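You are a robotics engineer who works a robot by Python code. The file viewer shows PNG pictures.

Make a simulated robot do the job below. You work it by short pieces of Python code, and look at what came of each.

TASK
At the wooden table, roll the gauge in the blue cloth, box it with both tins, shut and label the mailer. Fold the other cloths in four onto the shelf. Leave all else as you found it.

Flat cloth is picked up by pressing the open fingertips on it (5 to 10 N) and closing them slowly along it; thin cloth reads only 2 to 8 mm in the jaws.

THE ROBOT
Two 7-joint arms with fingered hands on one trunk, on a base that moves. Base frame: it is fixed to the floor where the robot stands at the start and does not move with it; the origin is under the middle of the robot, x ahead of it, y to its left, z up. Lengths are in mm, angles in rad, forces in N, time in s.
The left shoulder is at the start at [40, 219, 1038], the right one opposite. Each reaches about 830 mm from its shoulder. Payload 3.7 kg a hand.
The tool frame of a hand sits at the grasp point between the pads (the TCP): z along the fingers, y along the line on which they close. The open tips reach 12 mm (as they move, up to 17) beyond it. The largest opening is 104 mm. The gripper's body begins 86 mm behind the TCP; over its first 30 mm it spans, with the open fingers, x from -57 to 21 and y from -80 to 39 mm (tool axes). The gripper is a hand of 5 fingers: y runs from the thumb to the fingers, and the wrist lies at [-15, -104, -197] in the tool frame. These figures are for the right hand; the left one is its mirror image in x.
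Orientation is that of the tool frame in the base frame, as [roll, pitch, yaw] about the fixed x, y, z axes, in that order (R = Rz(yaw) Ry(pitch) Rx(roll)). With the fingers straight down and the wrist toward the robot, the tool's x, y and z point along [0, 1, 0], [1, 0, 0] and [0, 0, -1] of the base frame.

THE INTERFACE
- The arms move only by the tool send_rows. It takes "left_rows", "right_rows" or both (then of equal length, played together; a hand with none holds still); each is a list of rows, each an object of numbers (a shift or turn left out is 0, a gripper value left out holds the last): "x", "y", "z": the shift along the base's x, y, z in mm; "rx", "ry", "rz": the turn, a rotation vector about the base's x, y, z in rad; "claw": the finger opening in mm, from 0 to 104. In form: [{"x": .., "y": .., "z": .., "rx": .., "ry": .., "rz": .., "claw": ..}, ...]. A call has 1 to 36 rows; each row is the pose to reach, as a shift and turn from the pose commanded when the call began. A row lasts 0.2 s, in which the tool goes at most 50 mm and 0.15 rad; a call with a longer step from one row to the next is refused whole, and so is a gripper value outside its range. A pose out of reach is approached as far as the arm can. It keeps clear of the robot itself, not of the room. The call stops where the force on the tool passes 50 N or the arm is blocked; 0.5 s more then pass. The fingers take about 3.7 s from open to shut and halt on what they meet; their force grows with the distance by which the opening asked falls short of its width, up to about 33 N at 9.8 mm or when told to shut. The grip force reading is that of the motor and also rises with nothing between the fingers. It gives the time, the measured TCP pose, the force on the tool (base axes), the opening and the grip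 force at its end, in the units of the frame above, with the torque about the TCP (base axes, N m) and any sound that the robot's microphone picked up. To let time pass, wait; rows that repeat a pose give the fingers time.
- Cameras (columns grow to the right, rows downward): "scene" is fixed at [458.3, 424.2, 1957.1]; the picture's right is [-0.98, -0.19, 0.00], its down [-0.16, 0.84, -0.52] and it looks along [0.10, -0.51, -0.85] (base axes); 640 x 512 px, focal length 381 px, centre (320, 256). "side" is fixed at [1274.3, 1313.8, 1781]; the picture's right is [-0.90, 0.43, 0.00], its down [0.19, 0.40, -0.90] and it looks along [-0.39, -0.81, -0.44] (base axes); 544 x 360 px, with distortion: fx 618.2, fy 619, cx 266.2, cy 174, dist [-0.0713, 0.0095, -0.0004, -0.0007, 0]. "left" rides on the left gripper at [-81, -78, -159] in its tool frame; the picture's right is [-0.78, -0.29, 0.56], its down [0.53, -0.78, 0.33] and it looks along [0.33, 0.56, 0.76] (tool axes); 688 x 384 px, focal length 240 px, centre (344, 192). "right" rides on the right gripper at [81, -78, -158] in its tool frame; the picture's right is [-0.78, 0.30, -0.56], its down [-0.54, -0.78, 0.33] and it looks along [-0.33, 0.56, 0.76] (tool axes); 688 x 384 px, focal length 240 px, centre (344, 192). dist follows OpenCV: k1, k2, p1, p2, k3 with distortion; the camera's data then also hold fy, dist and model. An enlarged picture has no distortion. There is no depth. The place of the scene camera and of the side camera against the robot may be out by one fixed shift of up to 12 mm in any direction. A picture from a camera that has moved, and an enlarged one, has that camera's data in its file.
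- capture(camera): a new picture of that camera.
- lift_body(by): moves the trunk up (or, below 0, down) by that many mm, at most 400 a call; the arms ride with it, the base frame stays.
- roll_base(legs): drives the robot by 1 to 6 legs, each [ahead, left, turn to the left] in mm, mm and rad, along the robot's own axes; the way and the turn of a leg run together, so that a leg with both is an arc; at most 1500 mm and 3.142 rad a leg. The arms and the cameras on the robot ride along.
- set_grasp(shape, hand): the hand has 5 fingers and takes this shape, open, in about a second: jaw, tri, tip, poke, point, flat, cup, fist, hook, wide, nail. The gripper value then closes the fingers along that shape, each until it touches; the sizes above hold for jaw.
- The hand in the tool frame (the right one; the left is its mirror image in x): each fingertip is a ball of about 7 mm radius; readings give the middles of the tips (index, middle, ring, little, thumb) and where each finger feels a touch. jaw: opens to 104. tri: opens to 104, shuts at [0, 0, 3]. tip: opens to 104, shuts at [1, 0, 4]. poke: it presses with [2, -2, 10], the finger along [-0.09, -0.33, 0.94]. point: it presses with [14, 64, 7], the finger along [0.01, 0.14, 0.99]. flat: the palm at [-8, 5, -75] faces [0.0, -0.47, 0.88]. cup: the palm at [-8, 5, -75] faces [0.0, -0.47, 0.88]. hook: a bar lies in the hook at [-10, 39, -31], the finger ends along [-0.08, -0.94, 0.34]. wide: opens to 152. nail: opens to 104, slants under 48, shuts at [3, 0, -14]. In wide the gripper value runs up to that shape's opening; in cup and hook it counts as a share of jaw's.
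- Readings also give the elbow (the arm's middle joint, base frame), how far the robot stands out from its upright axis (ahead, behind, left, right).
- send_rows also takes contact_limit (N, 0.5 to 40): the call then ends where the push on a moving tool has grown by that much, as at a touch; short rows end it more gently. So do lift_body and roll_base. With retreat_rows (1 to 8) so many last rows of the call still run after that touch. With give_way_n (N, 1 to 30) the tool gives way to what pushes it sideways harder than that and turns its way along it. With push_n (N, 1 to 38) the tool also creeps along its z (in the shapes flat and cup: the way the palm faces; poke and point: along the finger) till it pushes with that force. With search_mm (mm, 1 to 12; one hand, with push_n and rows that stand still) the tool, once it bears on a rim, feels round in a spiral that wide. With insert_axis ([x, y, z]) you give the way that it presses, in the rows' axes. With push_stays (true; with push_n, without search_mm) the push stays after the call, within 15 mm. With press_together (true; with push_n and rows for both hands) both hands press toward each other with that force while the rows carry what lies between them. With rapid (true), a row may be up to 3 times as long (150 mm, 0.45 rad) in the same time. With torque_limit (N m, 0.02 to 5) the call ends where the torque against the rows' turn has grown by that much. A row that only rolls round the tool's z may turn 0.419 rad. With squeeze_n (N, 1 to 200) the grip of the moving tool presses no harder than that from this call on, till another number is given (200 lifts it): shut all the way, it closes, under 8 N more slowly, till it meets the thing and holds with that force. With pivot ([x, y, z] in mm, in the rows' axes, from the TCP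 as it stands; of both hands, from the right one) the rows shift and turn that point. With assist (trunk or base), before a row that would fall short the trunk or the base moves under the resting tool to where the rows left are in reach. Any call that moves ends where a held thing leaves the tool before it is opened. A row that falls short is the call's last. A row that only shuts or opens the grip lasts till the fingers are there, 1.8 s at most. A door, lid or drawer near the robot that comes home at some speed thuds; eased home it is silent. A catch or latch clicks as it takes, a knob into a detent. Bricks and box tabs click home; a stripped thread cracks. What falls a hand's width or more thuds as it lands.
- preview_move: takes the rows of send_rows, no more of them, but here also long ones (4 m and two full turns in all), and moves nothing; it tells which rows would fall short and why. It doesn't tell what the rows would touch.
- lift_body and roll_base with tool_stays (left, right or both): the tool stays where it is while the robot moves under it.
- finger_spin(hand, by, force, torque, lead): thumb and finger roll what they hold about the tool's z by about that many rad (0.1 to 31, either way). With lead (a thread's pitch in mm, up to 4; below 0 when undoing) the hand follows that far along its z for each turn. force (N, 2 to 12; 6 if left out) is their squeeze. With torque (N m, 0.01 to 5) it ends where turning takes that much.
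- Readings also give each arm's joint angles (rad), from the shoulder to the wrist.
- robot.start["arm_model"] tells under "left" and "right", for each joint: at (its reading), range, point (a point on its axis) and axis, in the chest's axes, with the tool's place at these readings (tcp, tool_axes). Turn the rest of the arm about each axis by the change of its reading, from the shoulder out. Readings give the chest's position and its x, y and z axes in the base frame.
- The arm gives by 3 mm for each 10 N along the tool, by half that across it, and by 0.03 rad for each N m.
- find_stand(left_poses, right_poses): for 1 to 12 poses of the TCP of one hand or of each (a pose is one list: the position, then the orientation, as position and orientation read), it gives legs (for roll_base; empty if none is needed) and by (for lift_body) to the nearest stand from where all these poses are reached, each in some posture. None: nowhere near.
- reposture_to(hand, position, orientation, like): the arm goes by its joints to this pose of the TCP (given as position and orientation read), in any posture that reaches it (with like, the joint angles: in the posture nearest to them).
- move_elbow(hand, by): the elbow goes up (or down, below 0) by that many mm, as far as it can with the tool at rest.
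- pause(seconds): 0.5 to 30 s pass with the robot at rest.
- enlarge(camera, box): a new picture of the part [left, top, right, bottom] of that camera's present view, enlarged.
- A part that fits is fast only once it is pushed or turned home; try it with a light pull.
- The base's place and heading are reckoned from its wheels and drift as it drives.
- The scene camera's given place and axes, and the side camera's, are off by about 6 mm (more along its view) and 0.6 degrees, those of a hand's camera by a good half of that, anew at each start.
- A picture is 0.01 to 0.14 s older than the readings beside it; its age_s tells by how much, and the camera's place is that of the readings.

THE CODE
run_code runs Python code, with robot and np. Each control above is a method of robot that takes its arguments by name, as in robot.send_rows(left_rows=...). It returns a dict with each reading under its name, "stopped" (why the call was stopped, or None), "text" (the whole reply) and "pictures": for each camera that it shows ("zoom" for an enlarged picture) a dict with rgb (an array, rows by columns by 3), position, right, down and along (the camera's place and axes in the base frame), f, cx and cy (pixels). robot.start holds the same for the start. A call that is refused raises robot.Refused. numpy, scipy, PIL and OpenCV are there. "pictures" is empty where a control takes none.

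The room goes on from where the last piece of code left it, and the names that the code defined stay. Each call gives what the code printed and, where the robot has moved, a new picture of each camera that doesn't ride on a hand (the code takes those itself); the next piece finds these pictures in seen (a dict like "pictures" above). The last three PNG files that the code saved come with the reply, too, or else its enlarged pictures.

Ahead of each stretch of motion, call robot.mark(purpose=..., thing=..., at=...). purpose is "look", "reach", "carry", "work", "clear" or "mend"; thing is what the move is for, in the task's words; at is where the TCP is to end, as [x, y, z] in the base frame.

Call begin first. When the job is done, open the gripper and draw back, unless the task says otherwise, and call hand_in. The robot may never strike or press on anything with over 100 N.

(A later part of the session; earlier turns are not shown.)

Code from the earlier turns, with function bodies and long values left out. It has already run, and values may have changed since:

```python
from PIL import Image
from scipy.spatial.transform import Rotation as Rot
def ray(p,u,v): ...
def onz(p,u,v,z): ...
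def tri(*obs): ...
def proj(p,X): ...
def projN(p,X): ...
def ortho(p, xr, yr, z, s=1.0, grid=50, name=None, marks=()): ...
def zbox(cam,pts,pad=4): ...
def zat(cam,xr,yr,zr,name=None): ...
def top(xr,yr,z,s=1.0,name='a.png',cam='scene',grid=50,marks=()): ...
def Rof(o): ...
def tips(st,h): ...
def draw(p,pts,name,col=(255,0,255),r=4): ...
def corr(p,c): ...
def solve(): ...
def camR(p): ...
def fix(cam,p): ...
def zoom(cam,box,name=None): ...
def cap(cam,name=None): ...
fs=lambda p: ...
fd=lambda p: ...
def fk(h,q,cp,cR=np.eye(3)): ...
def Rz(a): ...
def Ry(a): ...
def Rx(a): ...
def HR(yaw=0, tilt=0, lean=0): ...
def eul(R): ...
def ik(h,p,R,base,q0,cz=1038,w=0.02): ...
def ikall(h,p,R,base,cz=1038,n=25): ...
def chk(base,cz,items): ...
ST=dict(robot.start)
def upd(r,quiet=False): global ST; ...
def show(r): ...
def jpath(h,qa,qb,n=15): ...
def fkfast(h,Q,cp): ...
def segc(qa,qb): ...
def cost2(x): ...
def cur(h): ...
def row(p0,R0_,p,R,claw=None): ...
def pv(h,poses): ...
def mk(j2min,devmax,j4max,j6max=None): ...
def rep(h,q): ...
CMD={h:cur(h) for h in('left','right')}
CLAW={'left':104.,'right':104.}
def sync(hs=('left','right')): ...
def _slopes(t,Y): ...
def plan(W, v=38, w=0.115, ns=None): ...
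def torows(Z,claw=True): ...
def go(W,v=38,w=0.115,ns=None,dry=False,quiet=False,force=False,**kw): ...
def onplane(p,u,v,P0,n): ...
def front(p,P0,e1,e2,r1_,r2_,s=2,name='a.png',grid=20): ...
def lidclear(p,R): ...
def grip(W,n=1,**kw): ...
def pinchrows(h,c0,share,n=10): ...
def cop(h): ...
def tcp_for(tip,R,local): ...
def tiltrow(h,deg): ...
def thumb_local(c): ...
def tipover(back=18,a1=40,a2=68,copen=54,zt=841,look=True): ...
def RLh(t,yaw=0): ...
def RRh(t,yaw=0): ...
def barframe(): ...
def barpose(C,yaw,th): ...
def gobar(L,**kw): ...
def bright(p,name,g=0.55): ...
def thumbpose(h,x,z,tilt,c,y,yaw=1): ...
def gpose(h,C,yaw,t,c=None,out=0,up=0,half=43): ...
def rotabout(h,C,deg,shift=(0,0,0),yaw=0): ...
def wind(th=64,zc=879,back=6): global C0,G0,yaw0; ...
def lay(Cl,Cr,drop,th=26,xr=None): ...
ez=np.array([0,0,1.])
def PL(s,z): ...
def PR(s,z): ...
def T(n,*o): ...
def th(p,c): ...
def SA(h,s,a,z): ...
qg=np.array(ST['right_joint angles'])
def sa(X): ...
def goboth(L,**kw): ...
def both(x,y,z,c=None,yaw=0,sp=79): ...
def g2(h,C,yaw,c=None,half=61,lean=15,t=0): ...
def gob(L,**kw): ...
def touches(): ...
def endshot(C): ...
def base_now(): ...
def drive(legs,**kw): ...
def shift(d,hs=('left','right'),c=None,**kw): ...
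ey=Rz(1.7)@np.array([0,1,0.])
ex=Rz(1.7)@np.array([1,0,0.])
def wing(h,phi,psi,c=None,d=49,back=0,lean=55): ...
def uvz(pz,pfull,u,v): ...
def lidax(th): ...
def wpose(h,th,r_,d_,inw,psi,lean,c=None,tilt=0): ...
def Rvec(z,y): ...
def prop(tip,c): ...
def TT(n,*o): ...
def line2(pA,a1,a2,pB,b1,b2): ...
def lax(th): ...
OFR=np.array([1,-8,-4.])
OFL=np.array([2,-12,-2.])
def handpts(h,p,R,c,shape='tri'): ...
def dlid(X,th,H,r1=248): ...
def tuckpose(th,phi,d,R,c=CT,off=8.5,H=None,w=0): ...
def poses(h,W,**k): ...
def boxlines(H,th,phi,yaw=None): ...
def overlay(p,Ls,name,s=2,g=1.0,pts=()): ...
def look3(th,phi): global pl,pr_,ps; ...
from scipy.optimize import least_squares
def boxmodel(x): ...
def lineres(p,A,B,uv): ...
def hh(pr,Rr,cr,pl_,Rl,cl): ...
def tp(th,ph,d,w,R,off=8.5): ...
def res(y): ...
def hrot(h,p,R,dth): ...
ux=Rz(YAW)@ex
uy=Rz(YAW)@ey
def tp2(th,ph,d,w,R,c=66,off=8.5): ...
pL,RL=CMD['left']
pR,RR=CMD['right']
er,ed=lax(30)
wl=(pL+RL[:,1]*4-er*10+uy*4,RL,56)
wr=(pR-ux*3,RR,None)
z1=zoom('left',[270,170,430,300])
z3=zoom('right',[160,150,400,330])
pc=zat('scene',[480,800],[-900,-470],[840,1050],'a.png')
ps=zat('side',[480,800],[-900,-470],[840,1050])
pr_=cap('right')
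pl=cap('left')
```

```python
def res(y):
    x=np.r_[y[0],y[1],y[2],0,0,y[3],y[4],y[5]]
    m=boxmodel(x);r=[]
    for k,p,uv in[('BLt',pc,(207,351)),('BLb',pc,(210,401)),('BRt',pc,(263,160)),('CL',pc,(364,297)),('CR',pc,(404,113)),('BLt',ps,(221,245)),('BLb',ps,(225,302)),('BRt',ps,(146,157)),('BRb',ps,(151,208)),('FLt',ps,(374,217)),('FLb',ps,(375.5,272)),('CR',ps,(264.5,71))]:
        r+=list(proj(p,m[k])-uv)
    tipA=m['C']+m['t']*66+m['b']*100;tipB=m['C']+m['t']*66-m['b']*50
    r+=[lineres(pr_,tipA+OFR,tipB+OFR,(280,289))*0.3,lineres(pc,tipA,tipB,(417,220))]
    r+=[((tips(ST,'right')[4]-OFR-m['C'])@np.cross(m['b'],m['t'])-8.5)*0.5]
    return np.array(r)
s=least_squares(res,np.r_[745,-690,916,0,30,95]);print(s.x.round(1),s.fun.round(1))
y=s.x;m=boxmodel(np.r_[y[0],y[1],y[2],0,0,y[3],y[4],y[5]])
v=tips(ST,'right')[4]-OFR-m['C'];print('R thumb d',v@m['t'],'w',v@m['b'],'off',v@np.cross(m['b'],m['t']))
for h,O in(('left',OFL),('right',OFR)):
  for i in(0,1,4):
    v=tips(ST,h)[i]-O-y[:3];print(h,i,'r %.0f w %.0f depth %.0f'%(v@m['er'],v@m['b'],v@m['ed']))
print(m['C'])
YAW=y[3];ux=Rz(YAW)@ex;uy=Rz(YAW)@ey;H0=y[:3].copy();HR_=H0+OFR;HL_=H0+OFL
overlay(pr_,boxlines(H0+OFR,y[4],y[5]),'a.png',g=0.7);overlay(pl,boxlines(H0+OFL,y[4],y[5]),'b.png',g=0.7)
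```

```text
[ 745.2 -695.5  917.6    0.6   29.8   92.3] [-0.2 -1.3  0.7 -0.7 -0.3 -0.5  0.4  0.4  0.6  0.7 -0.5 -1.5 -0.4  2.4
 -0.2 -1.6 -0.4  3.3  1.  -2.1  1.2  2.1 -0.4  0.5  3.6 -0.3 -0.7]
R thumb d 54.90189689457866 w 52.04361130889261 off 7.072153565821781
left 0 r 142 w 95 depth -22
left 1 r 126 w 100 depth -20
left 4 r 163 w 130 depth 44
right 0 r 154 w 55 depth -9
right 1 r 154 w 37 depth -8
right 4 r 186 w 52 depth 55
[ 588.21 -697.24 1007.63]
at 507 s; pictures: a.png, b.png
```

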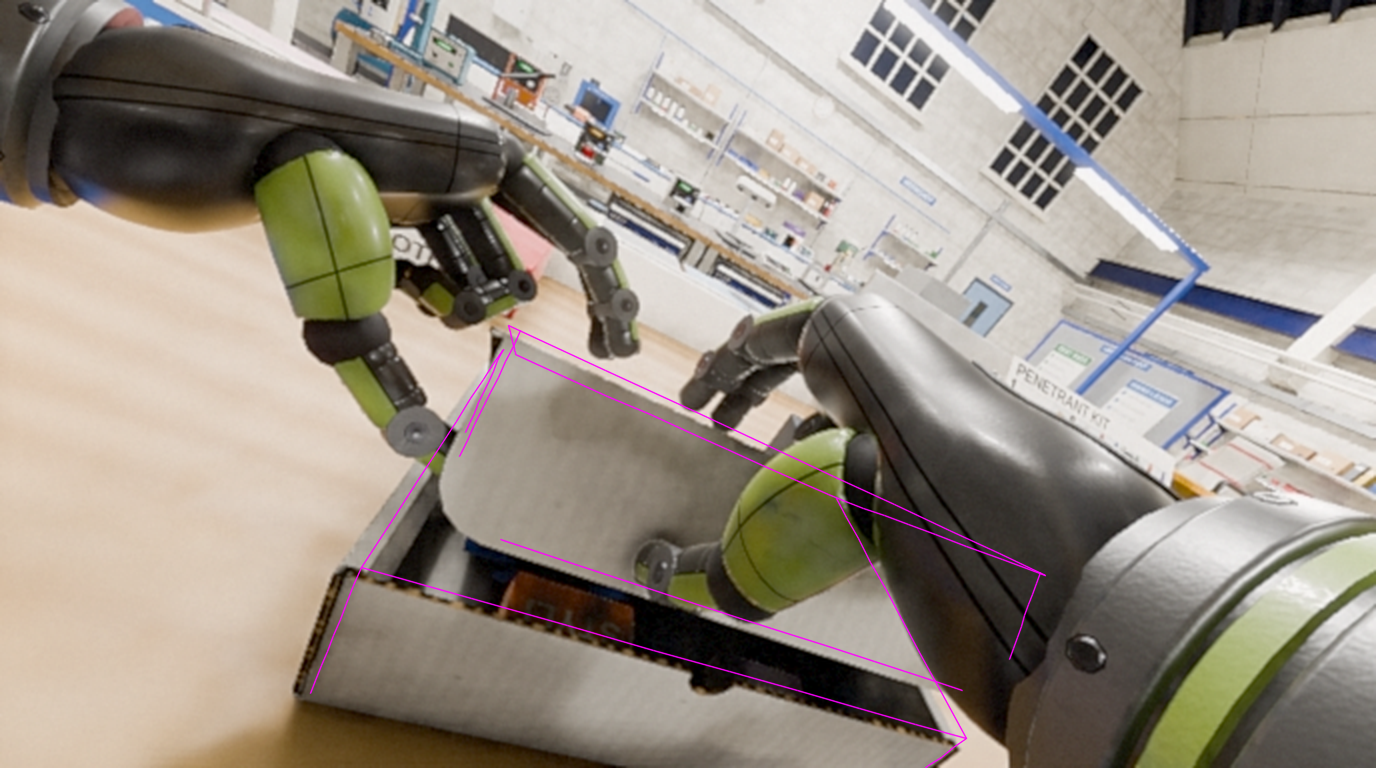

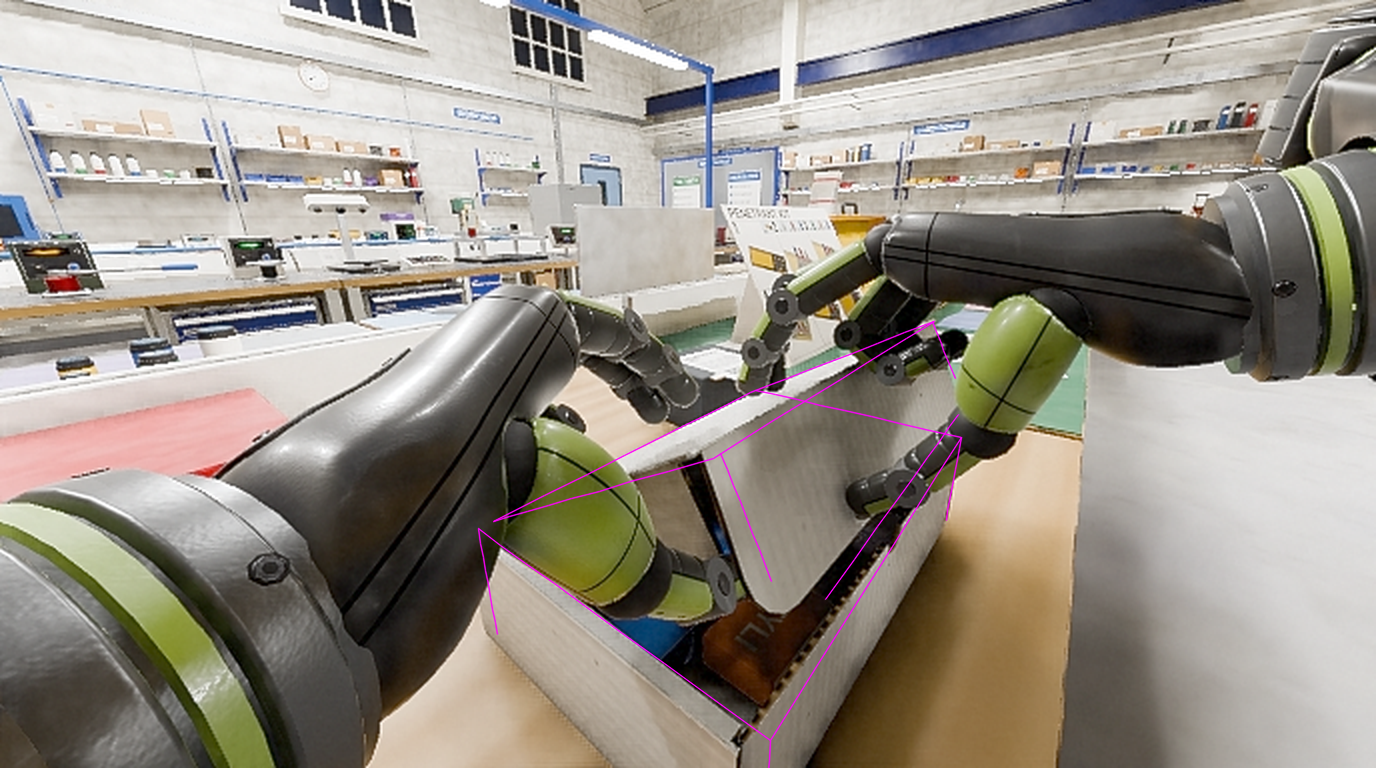

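```python
pL,RL=CMD['left'];CLAW['left']=56
RS=Rvec([0.03,-0.6,-0.8],[0.93,-0.3,0.22]);RM=Rvec([0.04,-0.7,-0.7],[0.85,-0.33,0.4])
er,ed=lax(29.8);tipS=HL_+uy*88+er*13-ed*8.5;print(tipS)
tl=thumb_local(58)
WL=[(pL+np.array([2,32,14.]),RL,None),(tcp_for((665,-548,985),RM,tl),RM,None),(tcp_for(tipS-ed*14,RS,tl),RS,None)]
for p,R,c in poses('left',WL,v=[14,30,30]):
    ds=[dlid(X,29.8,HL_,181)-r for X,r in handpts('left',p,R,58)]
    print(p.round(),'clr %.0f'%min(ds),int(np.argmin(ds)),hh(*cur('right'),56,p,R,58))
go({'left':WL+[(tcp_for(tipS+ed*10,RS,tl),RS,None)]},dry=True)
robot.mark(purpose='reach',thing='mailer',at=[float(x) for x in WL[-1][0]])
r=go({'left':WL},v=[14,30,30])
robot.mark(purpose='work',thing='mailer',at=[float(x) for x in tcp_for(tipS,RS,tl)])
r=go({'left':[(tcp_for(tipS+ed*10,RS,tl),RS,None)]},v=5,contact_limit=7)
print(tips(ST,'left').round())
look3(29.8,92)
```

```text
[ 736.61 -619.88  929.46]
[ 618. -582.  992.] clr 20 10 (44, 0, 0)
[ 619. -569.  998.] clr 20 10 (58, 0, 0)
[ 620. -561. 1001.] clr 24 10 (66, 0, 0)
[ 635. -560. 1001.] clr 21 10 (73, 0, 0)
[ 667. -559. 1001.] clr 20 10 (93, 0, 10)
[ 696. -559. 1001.] clr 26 10 (101, 0, 10)
[ 720. -568.  995.] clr 25 10 (105, 0, 10)
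[ 744. -590.  979.] clr 21 10 (109, 0, 10)
[ 764. -613.  963.] clr 17 10 (106, 4, 16)
[ 777. -628.  953.] clr 15 10 (97, 4, 16)
rows 9 every row is in reach
t 509.8 stopped: None base [46.4, -687.3, -0.011] chest [48.7, -686.5, 1105.8]
  left [774.7, -630.1, 948.9] [2.867, 0.583, 1.118] F [-0.2, -0.4, -0.3] w 55.7 0.1 q [ 1.39  0.3  -1.13  0.66  1.81 -0.8  -0.08] elb [395.0, -397.1, 1059.0]
  right [585.1, -657.1, 981.2] [2.531, -0.143, 1.581] F [-2.0, 1.4, 0.6] w 55.2 0.0 q [ 1.71  0.27 -1.8   1.97  0.36 -1.54  1.95] elb [391.0, -975.0, 1146.0]
  | right_touch: [-, -, -, -, [-2.1, -36.0, 8.9]]
  | left joints allow a turn about the tool's z of: [0.175, -1.222]
t 511.2 stopped: stopped in row 4 (left hand): the force on the tool changed by as much as was asked; the commanded pose now lies on the row's line, as far along as the tool got base [46.5, -687.3, -0.011] chest [48.5, -686.2, 1105.8]
  left [770.3, -629.3, 943.3] [2.865, 0.584, 1.119] F [2.1, -0.5, 3.1] w 54.9 0.2 q [ 1.37  0.32 -1.13  0.71  1.79 -0.78 -0.06] elb [392.1, -390.1, 1052.8]
  right [584.1, -656.9, 981.3] [2.531, -0.143, 1.581] F [-2.2, 1.4, 0.1] w 55.2 0.1 q [ 1.71  0.27 -1.8   1.97  0.36 -1.54  1.95] elb [391.1, -976.0, 1146.2]
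  | left_touch: [-, -, -, -, [4.5, -36.1, 12.1]]
  | right_touch: [-, -, -, -, [-2.8, -34.8, 10.3]]
  | left joints allow a turn about the tool's z of: [0.175, -1.222]
  | stopped in row 4 (left hand): the force on the tool changed by as much as was asked; the commanded pose now lies on the row's line, as far along as the tool got
[[ 799. -647.  953.]
 [ 806. -635.  943.]
 [ 772. -575.  973.]
 [ 775. -563.  971.]
 [ 739. -622.  933.]]
at 511 s; pictures: scene, side, a.png, b.png, c.png
```

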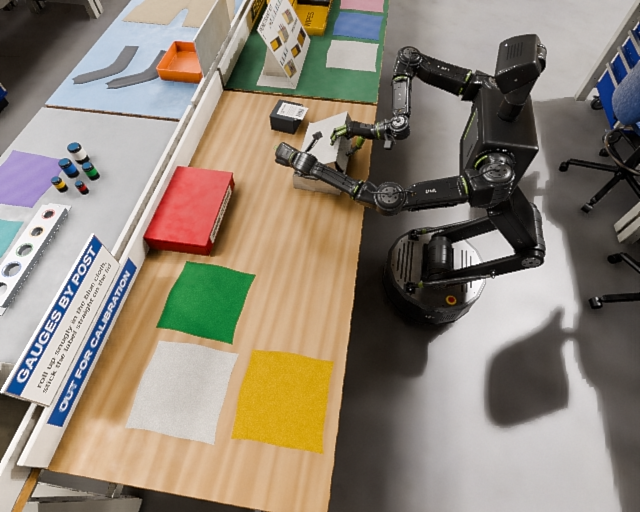

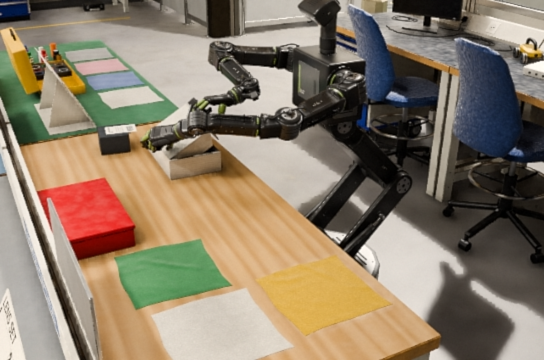

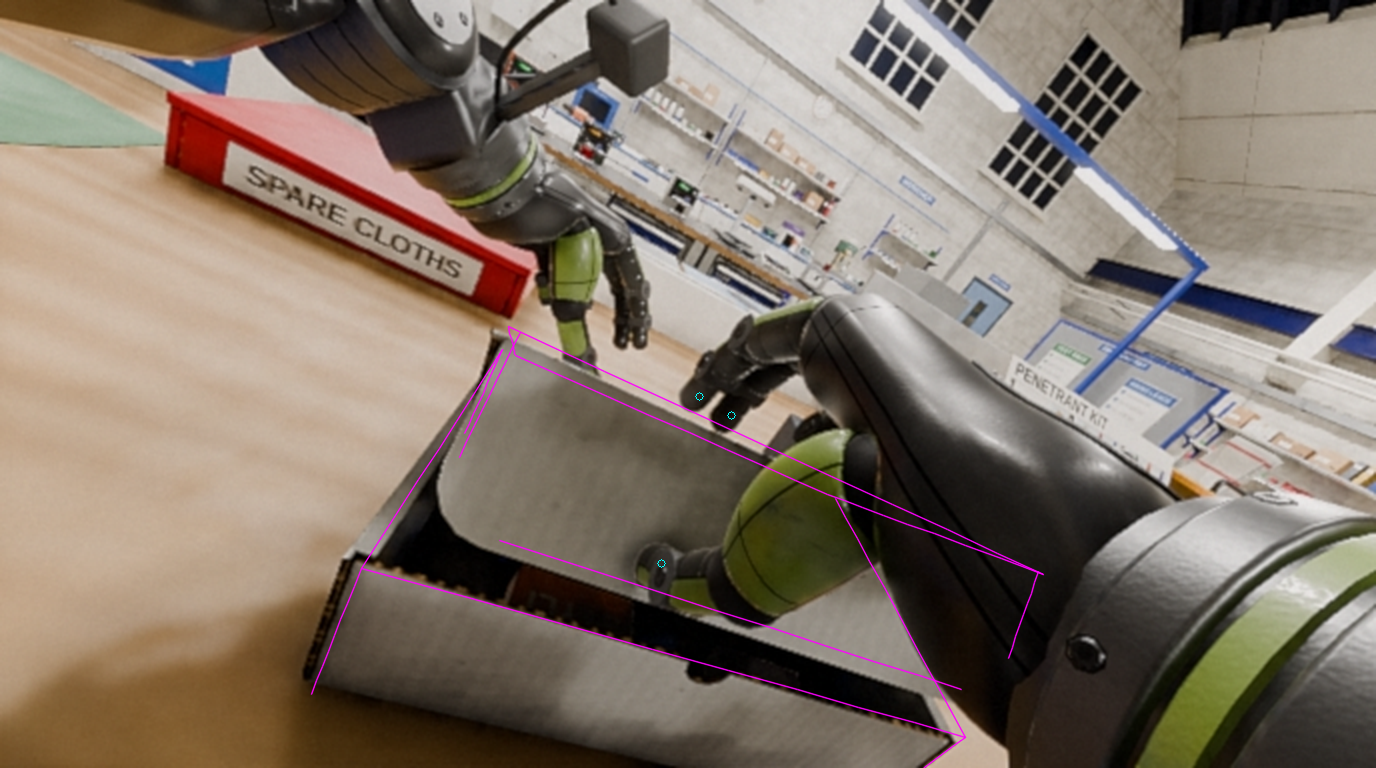

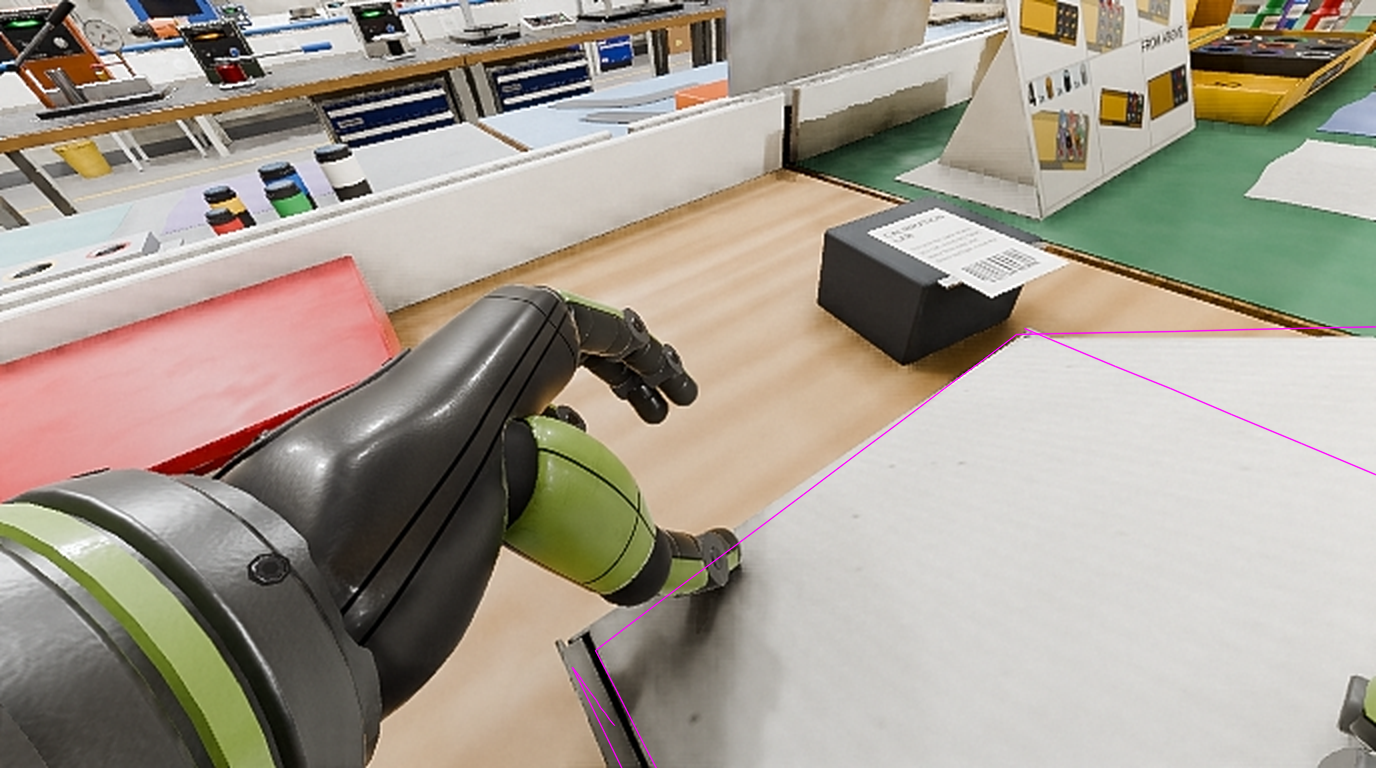

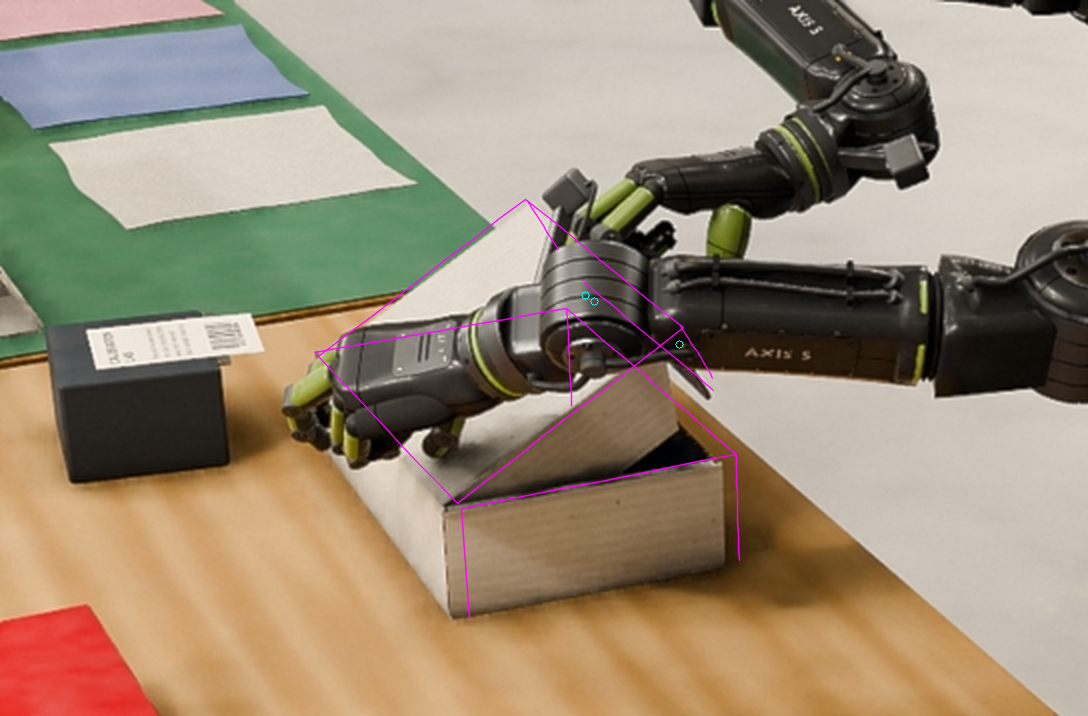

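```python
pc=zat('scene',[480,800],[-900,-470],[840,1050],'a.png')
z3=zoom('right',[140,150,500,384]);q3=bright(z3,'b.png',0.6)
```

```text
at 511 s; pictures: a.png, b.png
```

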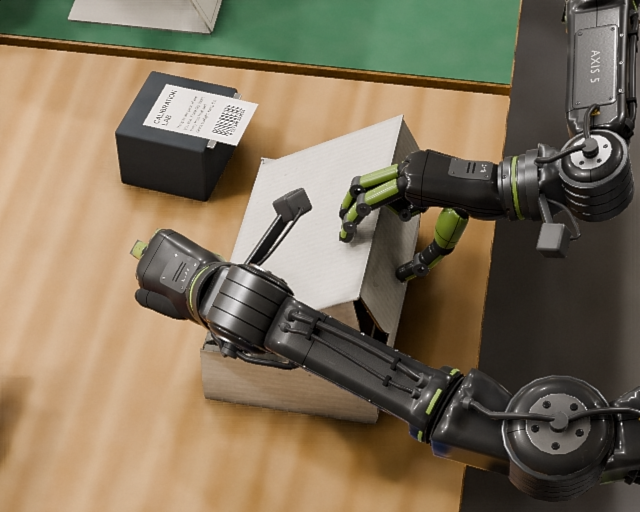

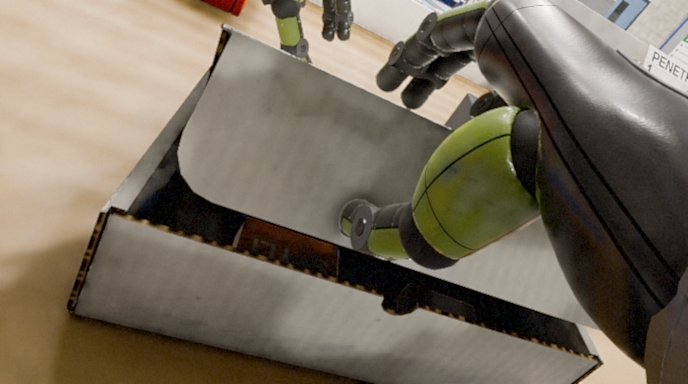

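```python
YAW=-0.3;ux=Rz(YAW)@ex;uy=Rz(YAW)@ey;H0=np.array([749,-696.5,917.5]);HR_=H0+OFR;HL_=H0+OFL
sync()
spec=[(28.5,94,51,-33),(27,103,47,-31),(24.5,111,44,-31)]
WR=[tp2(th,ph,d,52,HR(-5,tl,-10),58,off=7) for th,ph,d,tl in spec]
for w_,sp in zip(WR,spec):
    er,ed=lax(sp[0]);v=w_[0]+w_[1]@[6,35,4]-HR_;k=w_[1].T@(HR_+181*er+uy*25-w_[0])
    print(w_[0].round(),'finger r %.0f n %.0f'%(v@er,-v@ed),'corner in tool',k.round(),hh(w_[0],w_[1],56,*cur('left'),56))
print(CMD['right'][0].round())
pL,RL=CMD['left']
WL=[(pL+np.array([-3,0,-4.]),RL,None),(pL+np.array([-4,0,-5.]),RL,None),(pL+np.array([-4,0,-5.7]),RL,None)]
robot.mark(purpose='work',thing='mailer tuck flap',at=[float(x) for x in WR[-1][0]])
r=go({'right':WR,'left':WL},v=6)
pc=zat('scene',[480,800],[-900,-470],[840,1050],'a.png')
z3=zoom('right',[140,150,500,384]);q3=bright(z3,'b.png',0.6)
ps=zat('side',[480,800],[-900,-470],[840,1100]);overlay(ps,boxlines(H0,24.5,110),'c.png')
```

```text
[ 591. -660.  979.] finger r 150 n 12 corner in tool [-20.  13. -21.] (89, 4, 16)
[ 599. -660.  973.] finger r 139 n 13 corner in tool [-20.   4. -28.] (86, 4, 16)
[ 604. -660.  966.] finger r 131 n 15 corner in tool [-20.  -3. -32.] (87, 4, 16)
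[ 584. -657.  981.]
t 513.0 stopped: None base [46.3, -687.3, -0.011] chest [46.4, -685.9, 1105.9]
  left [767.7, -628.7, 941.8] [2.858, 0.583, 1.118] F [7.6, 0.2, 8.4] w 54.9 0.1 q [ 1.36  0.33 -1.13  0.73  1.78 -0.77 -0.05] elb [391.0, -387.0, 1049.8]
  right [600.6, -658.4, 969.2] [2.594, -0.146, 1.574] F [-11.7, 2.2, 4.9] w 57.4 0.1 q [ 1.69  0.28 -1.78  1.89  0.41 -1.45  1.9 ] elb [391.1, -978.0, 1139.0]
  | left_touch: [-, -, -, -, [4.9, -34.9, 10.9]]
  | right_touch: [-, -, [-27.5, 2.6, -33.1], -, [-1.2, -34.6, 6.3]]
  | left joints allow a turn about the tool's z of: [0.349, -1.222]
  | right joints allow a turn about the tool's z of: [1.571, -3.84]
at 513 s; pictures: scene, side, a.png, b.png, c.png
```

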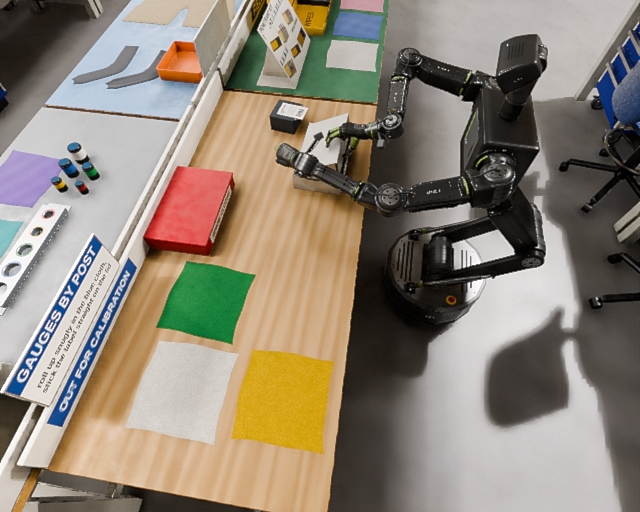

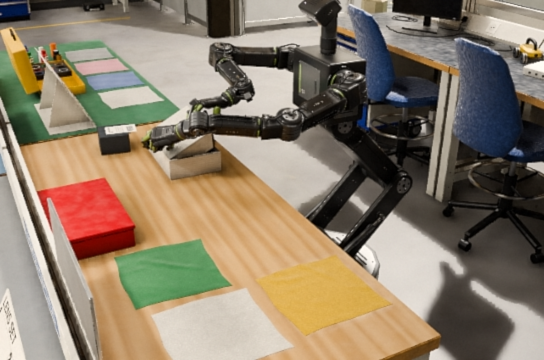

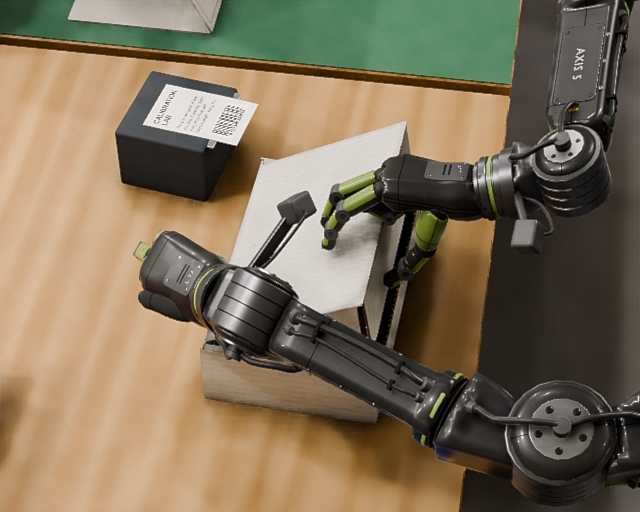

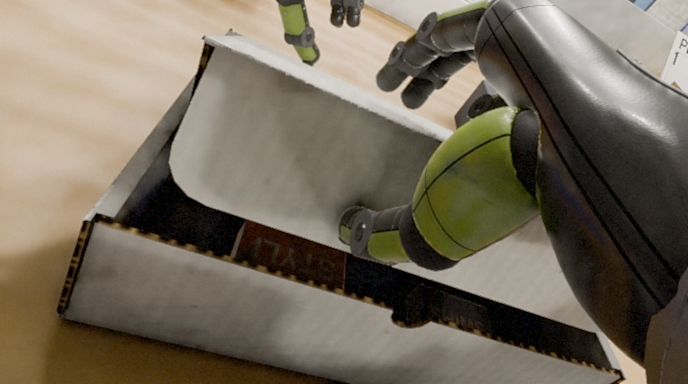

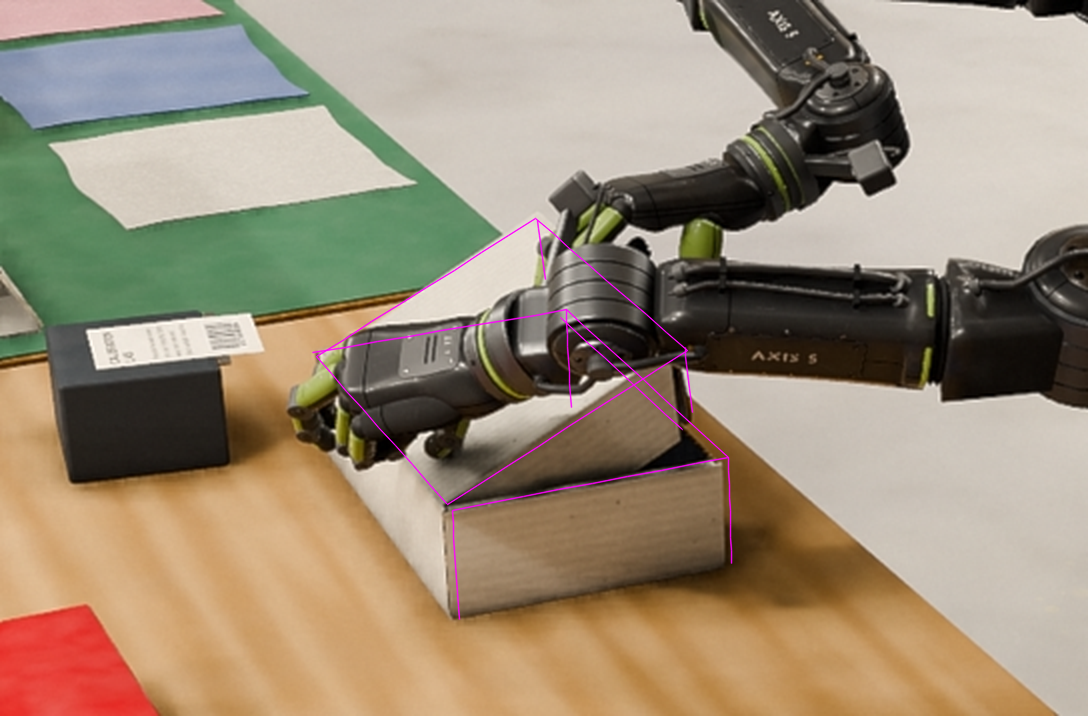

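```python
pR,RR=CMD['right'];pL,RL=CMD['left']
def hrot2(p,R,dth,share=1.0):
    Q=Rot.from_rotvec(uy*np.radians(dth)).as_matrix();Q2=Rot.from_rotvec(uy*np.radians(dth*share)).as_matrix();return (HR_+Q@(p-HR_),Q2@R,None)
WR=[hrot2(pR-ux*1,RR,-4.5),hrot2(pR-ux*1.5,RR,-9)]
WL=[(pL+np.array([-0.5,0,-1.]),RL,None),(pL+np.array([-1,0,-2.]),RL,None)]
print(pR.round(),[w[0].round() for w in WR])
r=go({'right':WR,'left':WL},v=6)
pc=zat('scene',[480,800],[-900,-470],[840,1050],'a.png')
z3=zoom('right',[140,150,500,384]);q3=bright(z3,'b.png',0.6)
ps=zat('side',[480,800],[-900,-470],[840,1100]);overlay(ps,boxlines(H0,17.5,108),'c.png')
print(tips(ST,'right').round())
```

```text
[ 604. -660.  966.] [array([ 599., -660.,  955.]), array([ 596., -660.,  943.])]
t 514.6 stopped: None base [46.4, -687.3, -0.011] chest [46.4, -686.5, 1107.9]
  left [766.3, -629.8, 940.4] [2.86, 0.585, 1.117] F [4.9, 1.3, 10.5] w 63.8 0.1 q [ 1.35  0.33 -1.13  0.74  1.78 -0.77 -0.05] elb [390.0, -385.9, 1049.9]
  right [593.3, -660.4, 944.6] [2.435, -0.144, 1.593] F [-8.9, -2.3, 1.6] w 53.5 0.0 q [ 1.61  0.25 -1.9   1.93  0.14 -1.55  2.03] elb [393.9, -970.9, 1114.9]
  | left_touch: [-, -, -, -, [3.2, -39.1, 10.9]]
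  | right_touch: [-, -, [-27.7, 2.9, -30.1], -, [-0.9, -30.0, 7.2]]
  | left joints allow a turn about the tool's z of: [0.349, -1.222]
  | right joints allow a turn about the tool's z of: [1.396, -4.014]
[[ 623. -654.  965.]
 [ 623. -672.  963.]
 [ 554. -692.  978.]
 [ 547. -703.  981.]
 [ 569. -658.  920.]]
at 515 s; pictures: scene, side, a.png, b.png, c.png
```

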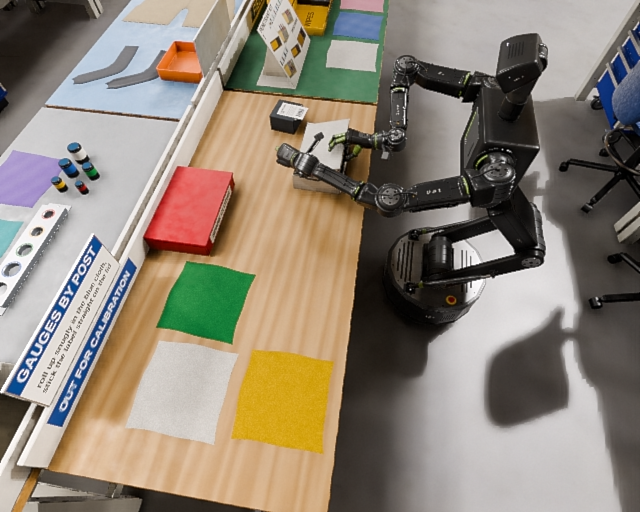

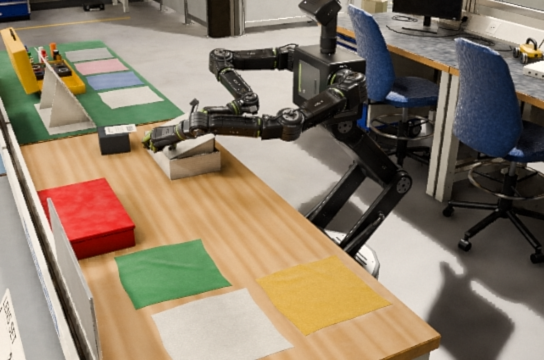

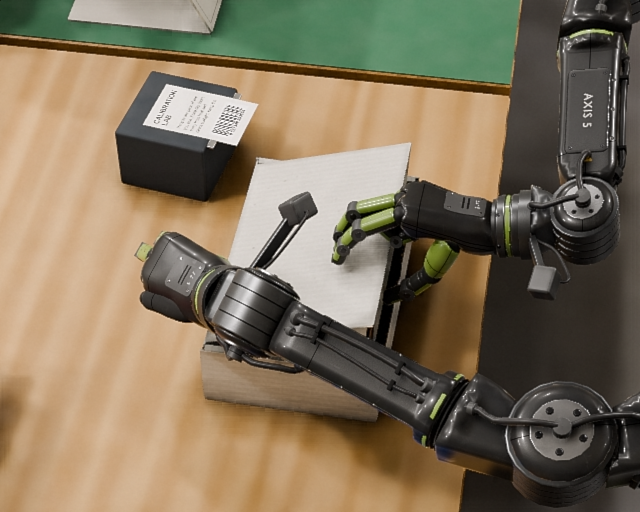

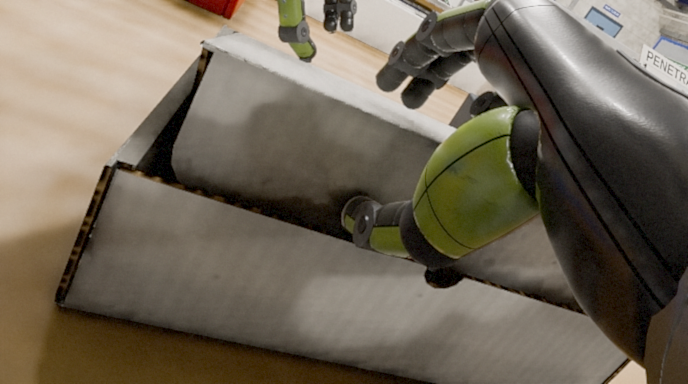

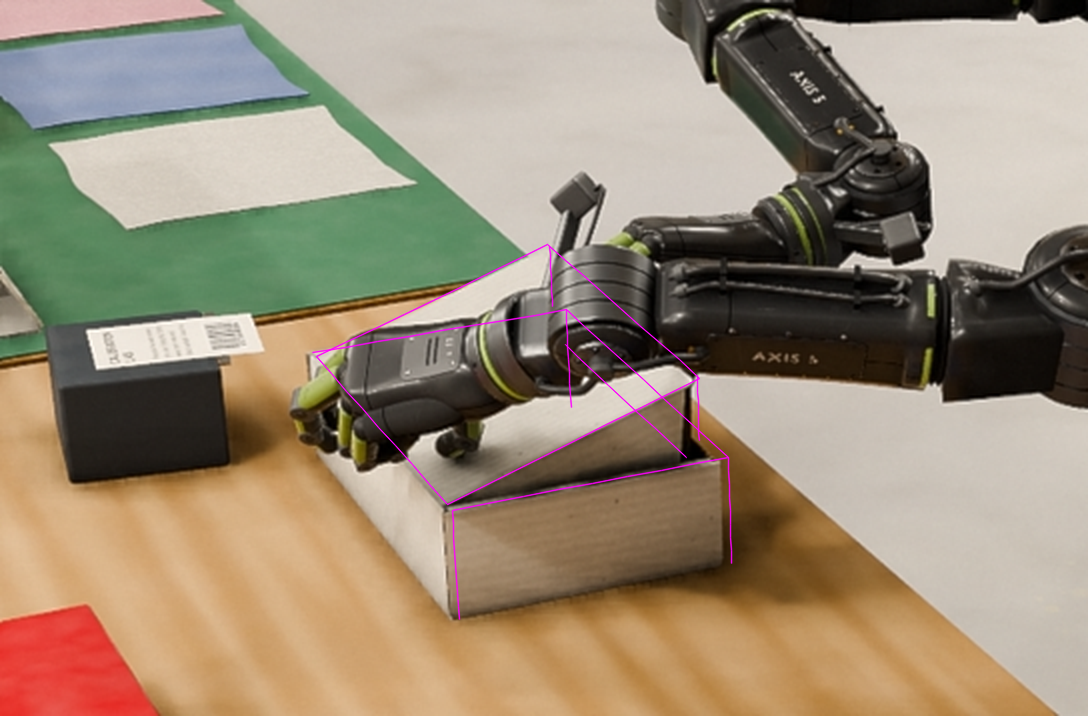

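```python
YAW=0.3;ux=Rz(YAW)@ex;uy=Rz(YAW)@ey;H0=np.array([750.5,-696.5,917.5]);HR_=H0+OFR;HL_=H0+OFL
def fp(th,R,r_=137,w=41,n=8.0):
    er,ed=lax(th);return (tcp_for(HR_+uy*w+er*r_-ed*n,R,[0,34.5,4]),R,None)
WR=[fp(16.5,HR(-5,-29,-8)),fp(12,HR(-4,-12,-4)),fp(7,HR(-3,-2,-1)),fp(4,HR(-3,4,0))]
for w_ in WR: print(w_[0].round(),'thumb',(w_[0]+w_[1]@[0,-35,2.7]).round())
pL,RL=CMD['left']
RLr=HR(-14,0,8)
WL=[(pL,RL,None),(pL+np.array([-5,25,35.]),RL,None),(np.array([690,-510,1030.]),HR(-17,-6,24),None),(np.array([560,-440,1040.]),RLr,None)]
for p,R,c in poses('left',WL,ns=[3,3,3,3]):
    print(p.round(),hh(*WR[2][:2],56,p,R,56))
robot.mark(purpose='work',thing='mailer lid',at=[float(x) for x in WR[-1][0]])
r=go({'right':WR,'left':WL},ns=[3,3,3,3])
pc=zat('scene',[480,800],[-900,-470],[840,1050],'a.png')
pr_=cap('right');overlay(pr_,[],'b.png',g=0.7)
ps=zat('side',[480,800],[-900,-470],[840,1100]);overlay(ps,boxlines(H0,4,92),'c.png')
print(tips(ST,'right').round())
```

```text
[ 589. -666.  947.] thumb [ 560. -663.  928.]
[ 583. -666.  947.] thumb [ 550. -663.  937.]
[ 581. -666.  941.] thumb [ 546. -665.  937.]
[ 580. -666.  937.] thumb [ 545. -665.  937.]
[ 765. -629.  936.] (81, 6, 16)
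[ 765. -629.  936.] (81, 6, 16)
[ 765. -629.  936.] (81, 6, 16)
[ 765. -626.  942.] (87, 6, 16)
[ 763. -616.  956.] (100, 6, 16)
[ 760. -604.  971.] (106, 2, 10)
[ 752. -586.  986.] (111, 2, 10)
[ 735. -561. 1005.] (115, 16, 16)
[ 713. -534. 1021.] (118, 16, 16)
[ 690. -510. 1030.] (118, 16, 16)
[ 659. -489. 1034.] (111, 16, 16)
[ 620. -468. 1037.] (105, 16, 16)
[ 583. -451. 1039.] (105, 16, 16)
[ 560. -440. 1040.] (108, 16, 16)
t 518.4 stopped: None base [46.4, -687.3, -0.011] chest [48.3, -685.1, 1106.1]
  left [559.7, -440.8, 1038.4] [3.135, 0.141, 1.324] F [0.0, 0.2, 0.1] w 56.6 0.0 q [ 1.7   1.09 -1.32  1.82  1.5  -1.28  0.56] elb [254.1, -198.0, 1133.0]
  right [580.6, -666.6, 937.4] [-3.075, -0.006, 1.523] F [-0.5, 0.8, 0.0] w 56.0 0.0 q [ 1.71  0.22 -1.64  1.55  1.14 -1.42  1.42] elb [393.9, -958.1, 1149.8]
  | left joints allow a turn about the tool's z of: [1.92, -2.618]
  | right joints allow a turn about the tool's z of: [1.396, -2.269]
[[ 615. -660.  931.]
 [ 615. -677.  932.]
 [ 577. -693.  993.]
 [ 575. -702. 1000.]
 [ 545. -665.  937.]]
at 518 s; pictures: scene, side, a.png, b.png, c.png
```

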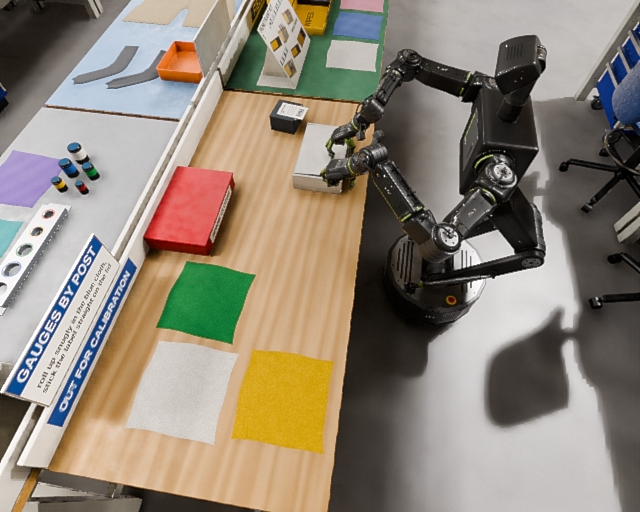

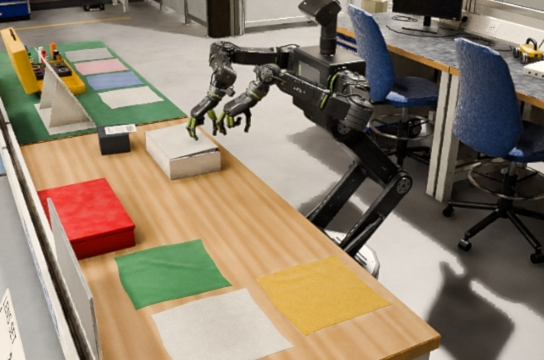

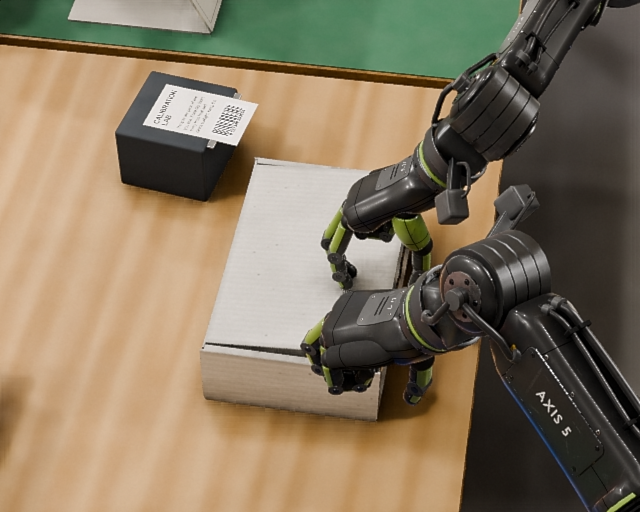

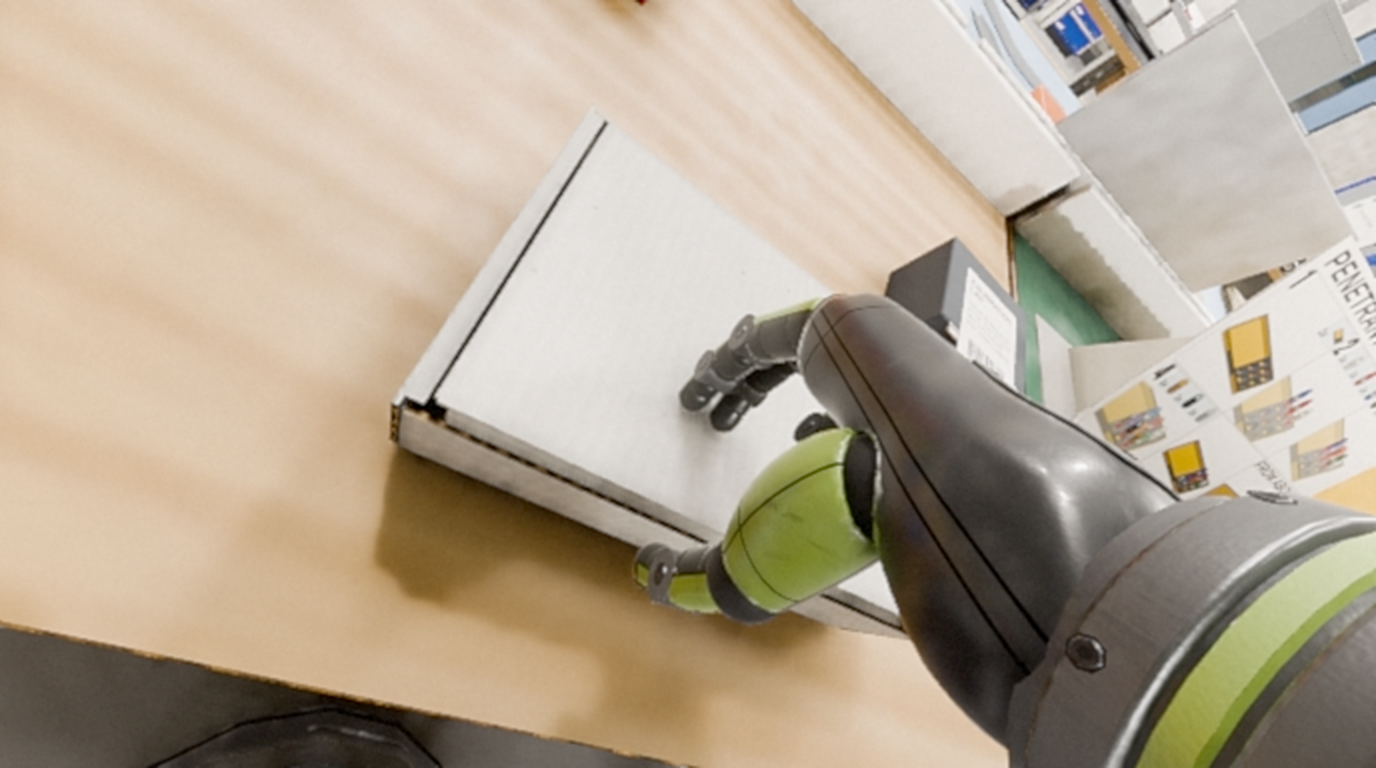

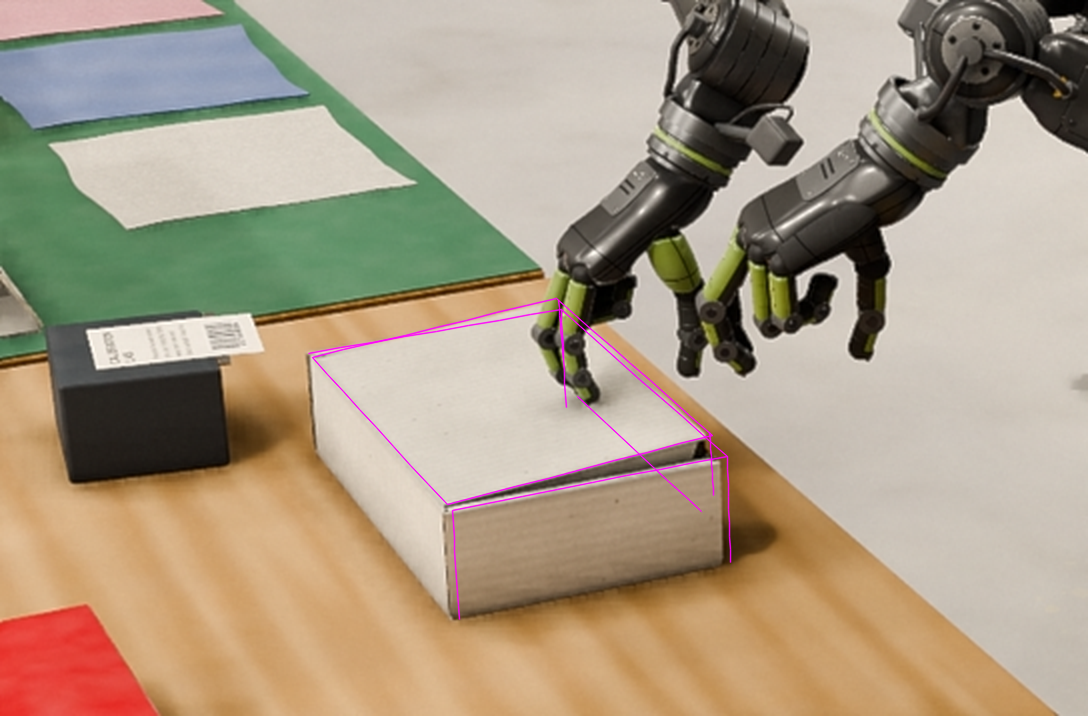

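```python
pR,RR=CMD['right']
robot.mark(purpose='work',thing='mailer lid',at=[float(x) for x in pR-ez*13])
r=go({'right':[(pR-ez*13,RR,None)]},v=4.5,contact_limit=14)
print(r['text'].split('\n')[-3:])
ps=zat('side',[540,780],[-860,-530],[840,940]);overlay(ps,[],'a.png')
z3=zoom('right',[170,30,480,330]);q3=bright(z3,'b.png',0.8)
pl=cap('left');overlay(pl,[],'c.png',g=0.8)
print(tips(ST,'right').round())
```

```text
t 519.3 stopped: None base [46.4, -687.3, -0.011] chest [48.2, -685.3, 1106.0]
  left [559.8, -440.9, 1037.6] [3.138, 0.142, 1.322] F [-0.1, -0.1, -0.3] w 56.6 0.0 q [ 1.7   1.09 -1.32  1.81  1.51 -1.28  0.56] elb [254.1, -198.0, 1133.0]
  right [580.7, -665.9, 925.2] [-3.075, -0.006, 1.523] F [-0.7, 0.1, 2.2] w 56.0 0.1 q [ 1.69  0.21 -1.65  1.55  1.11 -1.41  1.43] elb [395.0, -958.1, 1143.0]
  | right_touch: [-, [-12.6, 32.9, 12.3], -, -, -]
  | right joints allow a turn about the tool's z of: [1.396, -2.269]
['stands out: [610.0, 380.0, 560.0, 330.0]', 'chest position: [48.2, -685.3, 1106.0]', 'chest axes: [[0.9999, -0.0123, -0.002], [0.0123, 0.9999, -0.0014], [0.0021, 0.0014, 1.0]]']
[[ 616. -659.  918.]
 [ 614. -677.  919.]
 [ 577. -692.  980.]
 [ 575. -702.  988.]
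 [ 545. -665.  925.]]
at 519 s; pictures: scene, side, a.png, b.png, c.png
```

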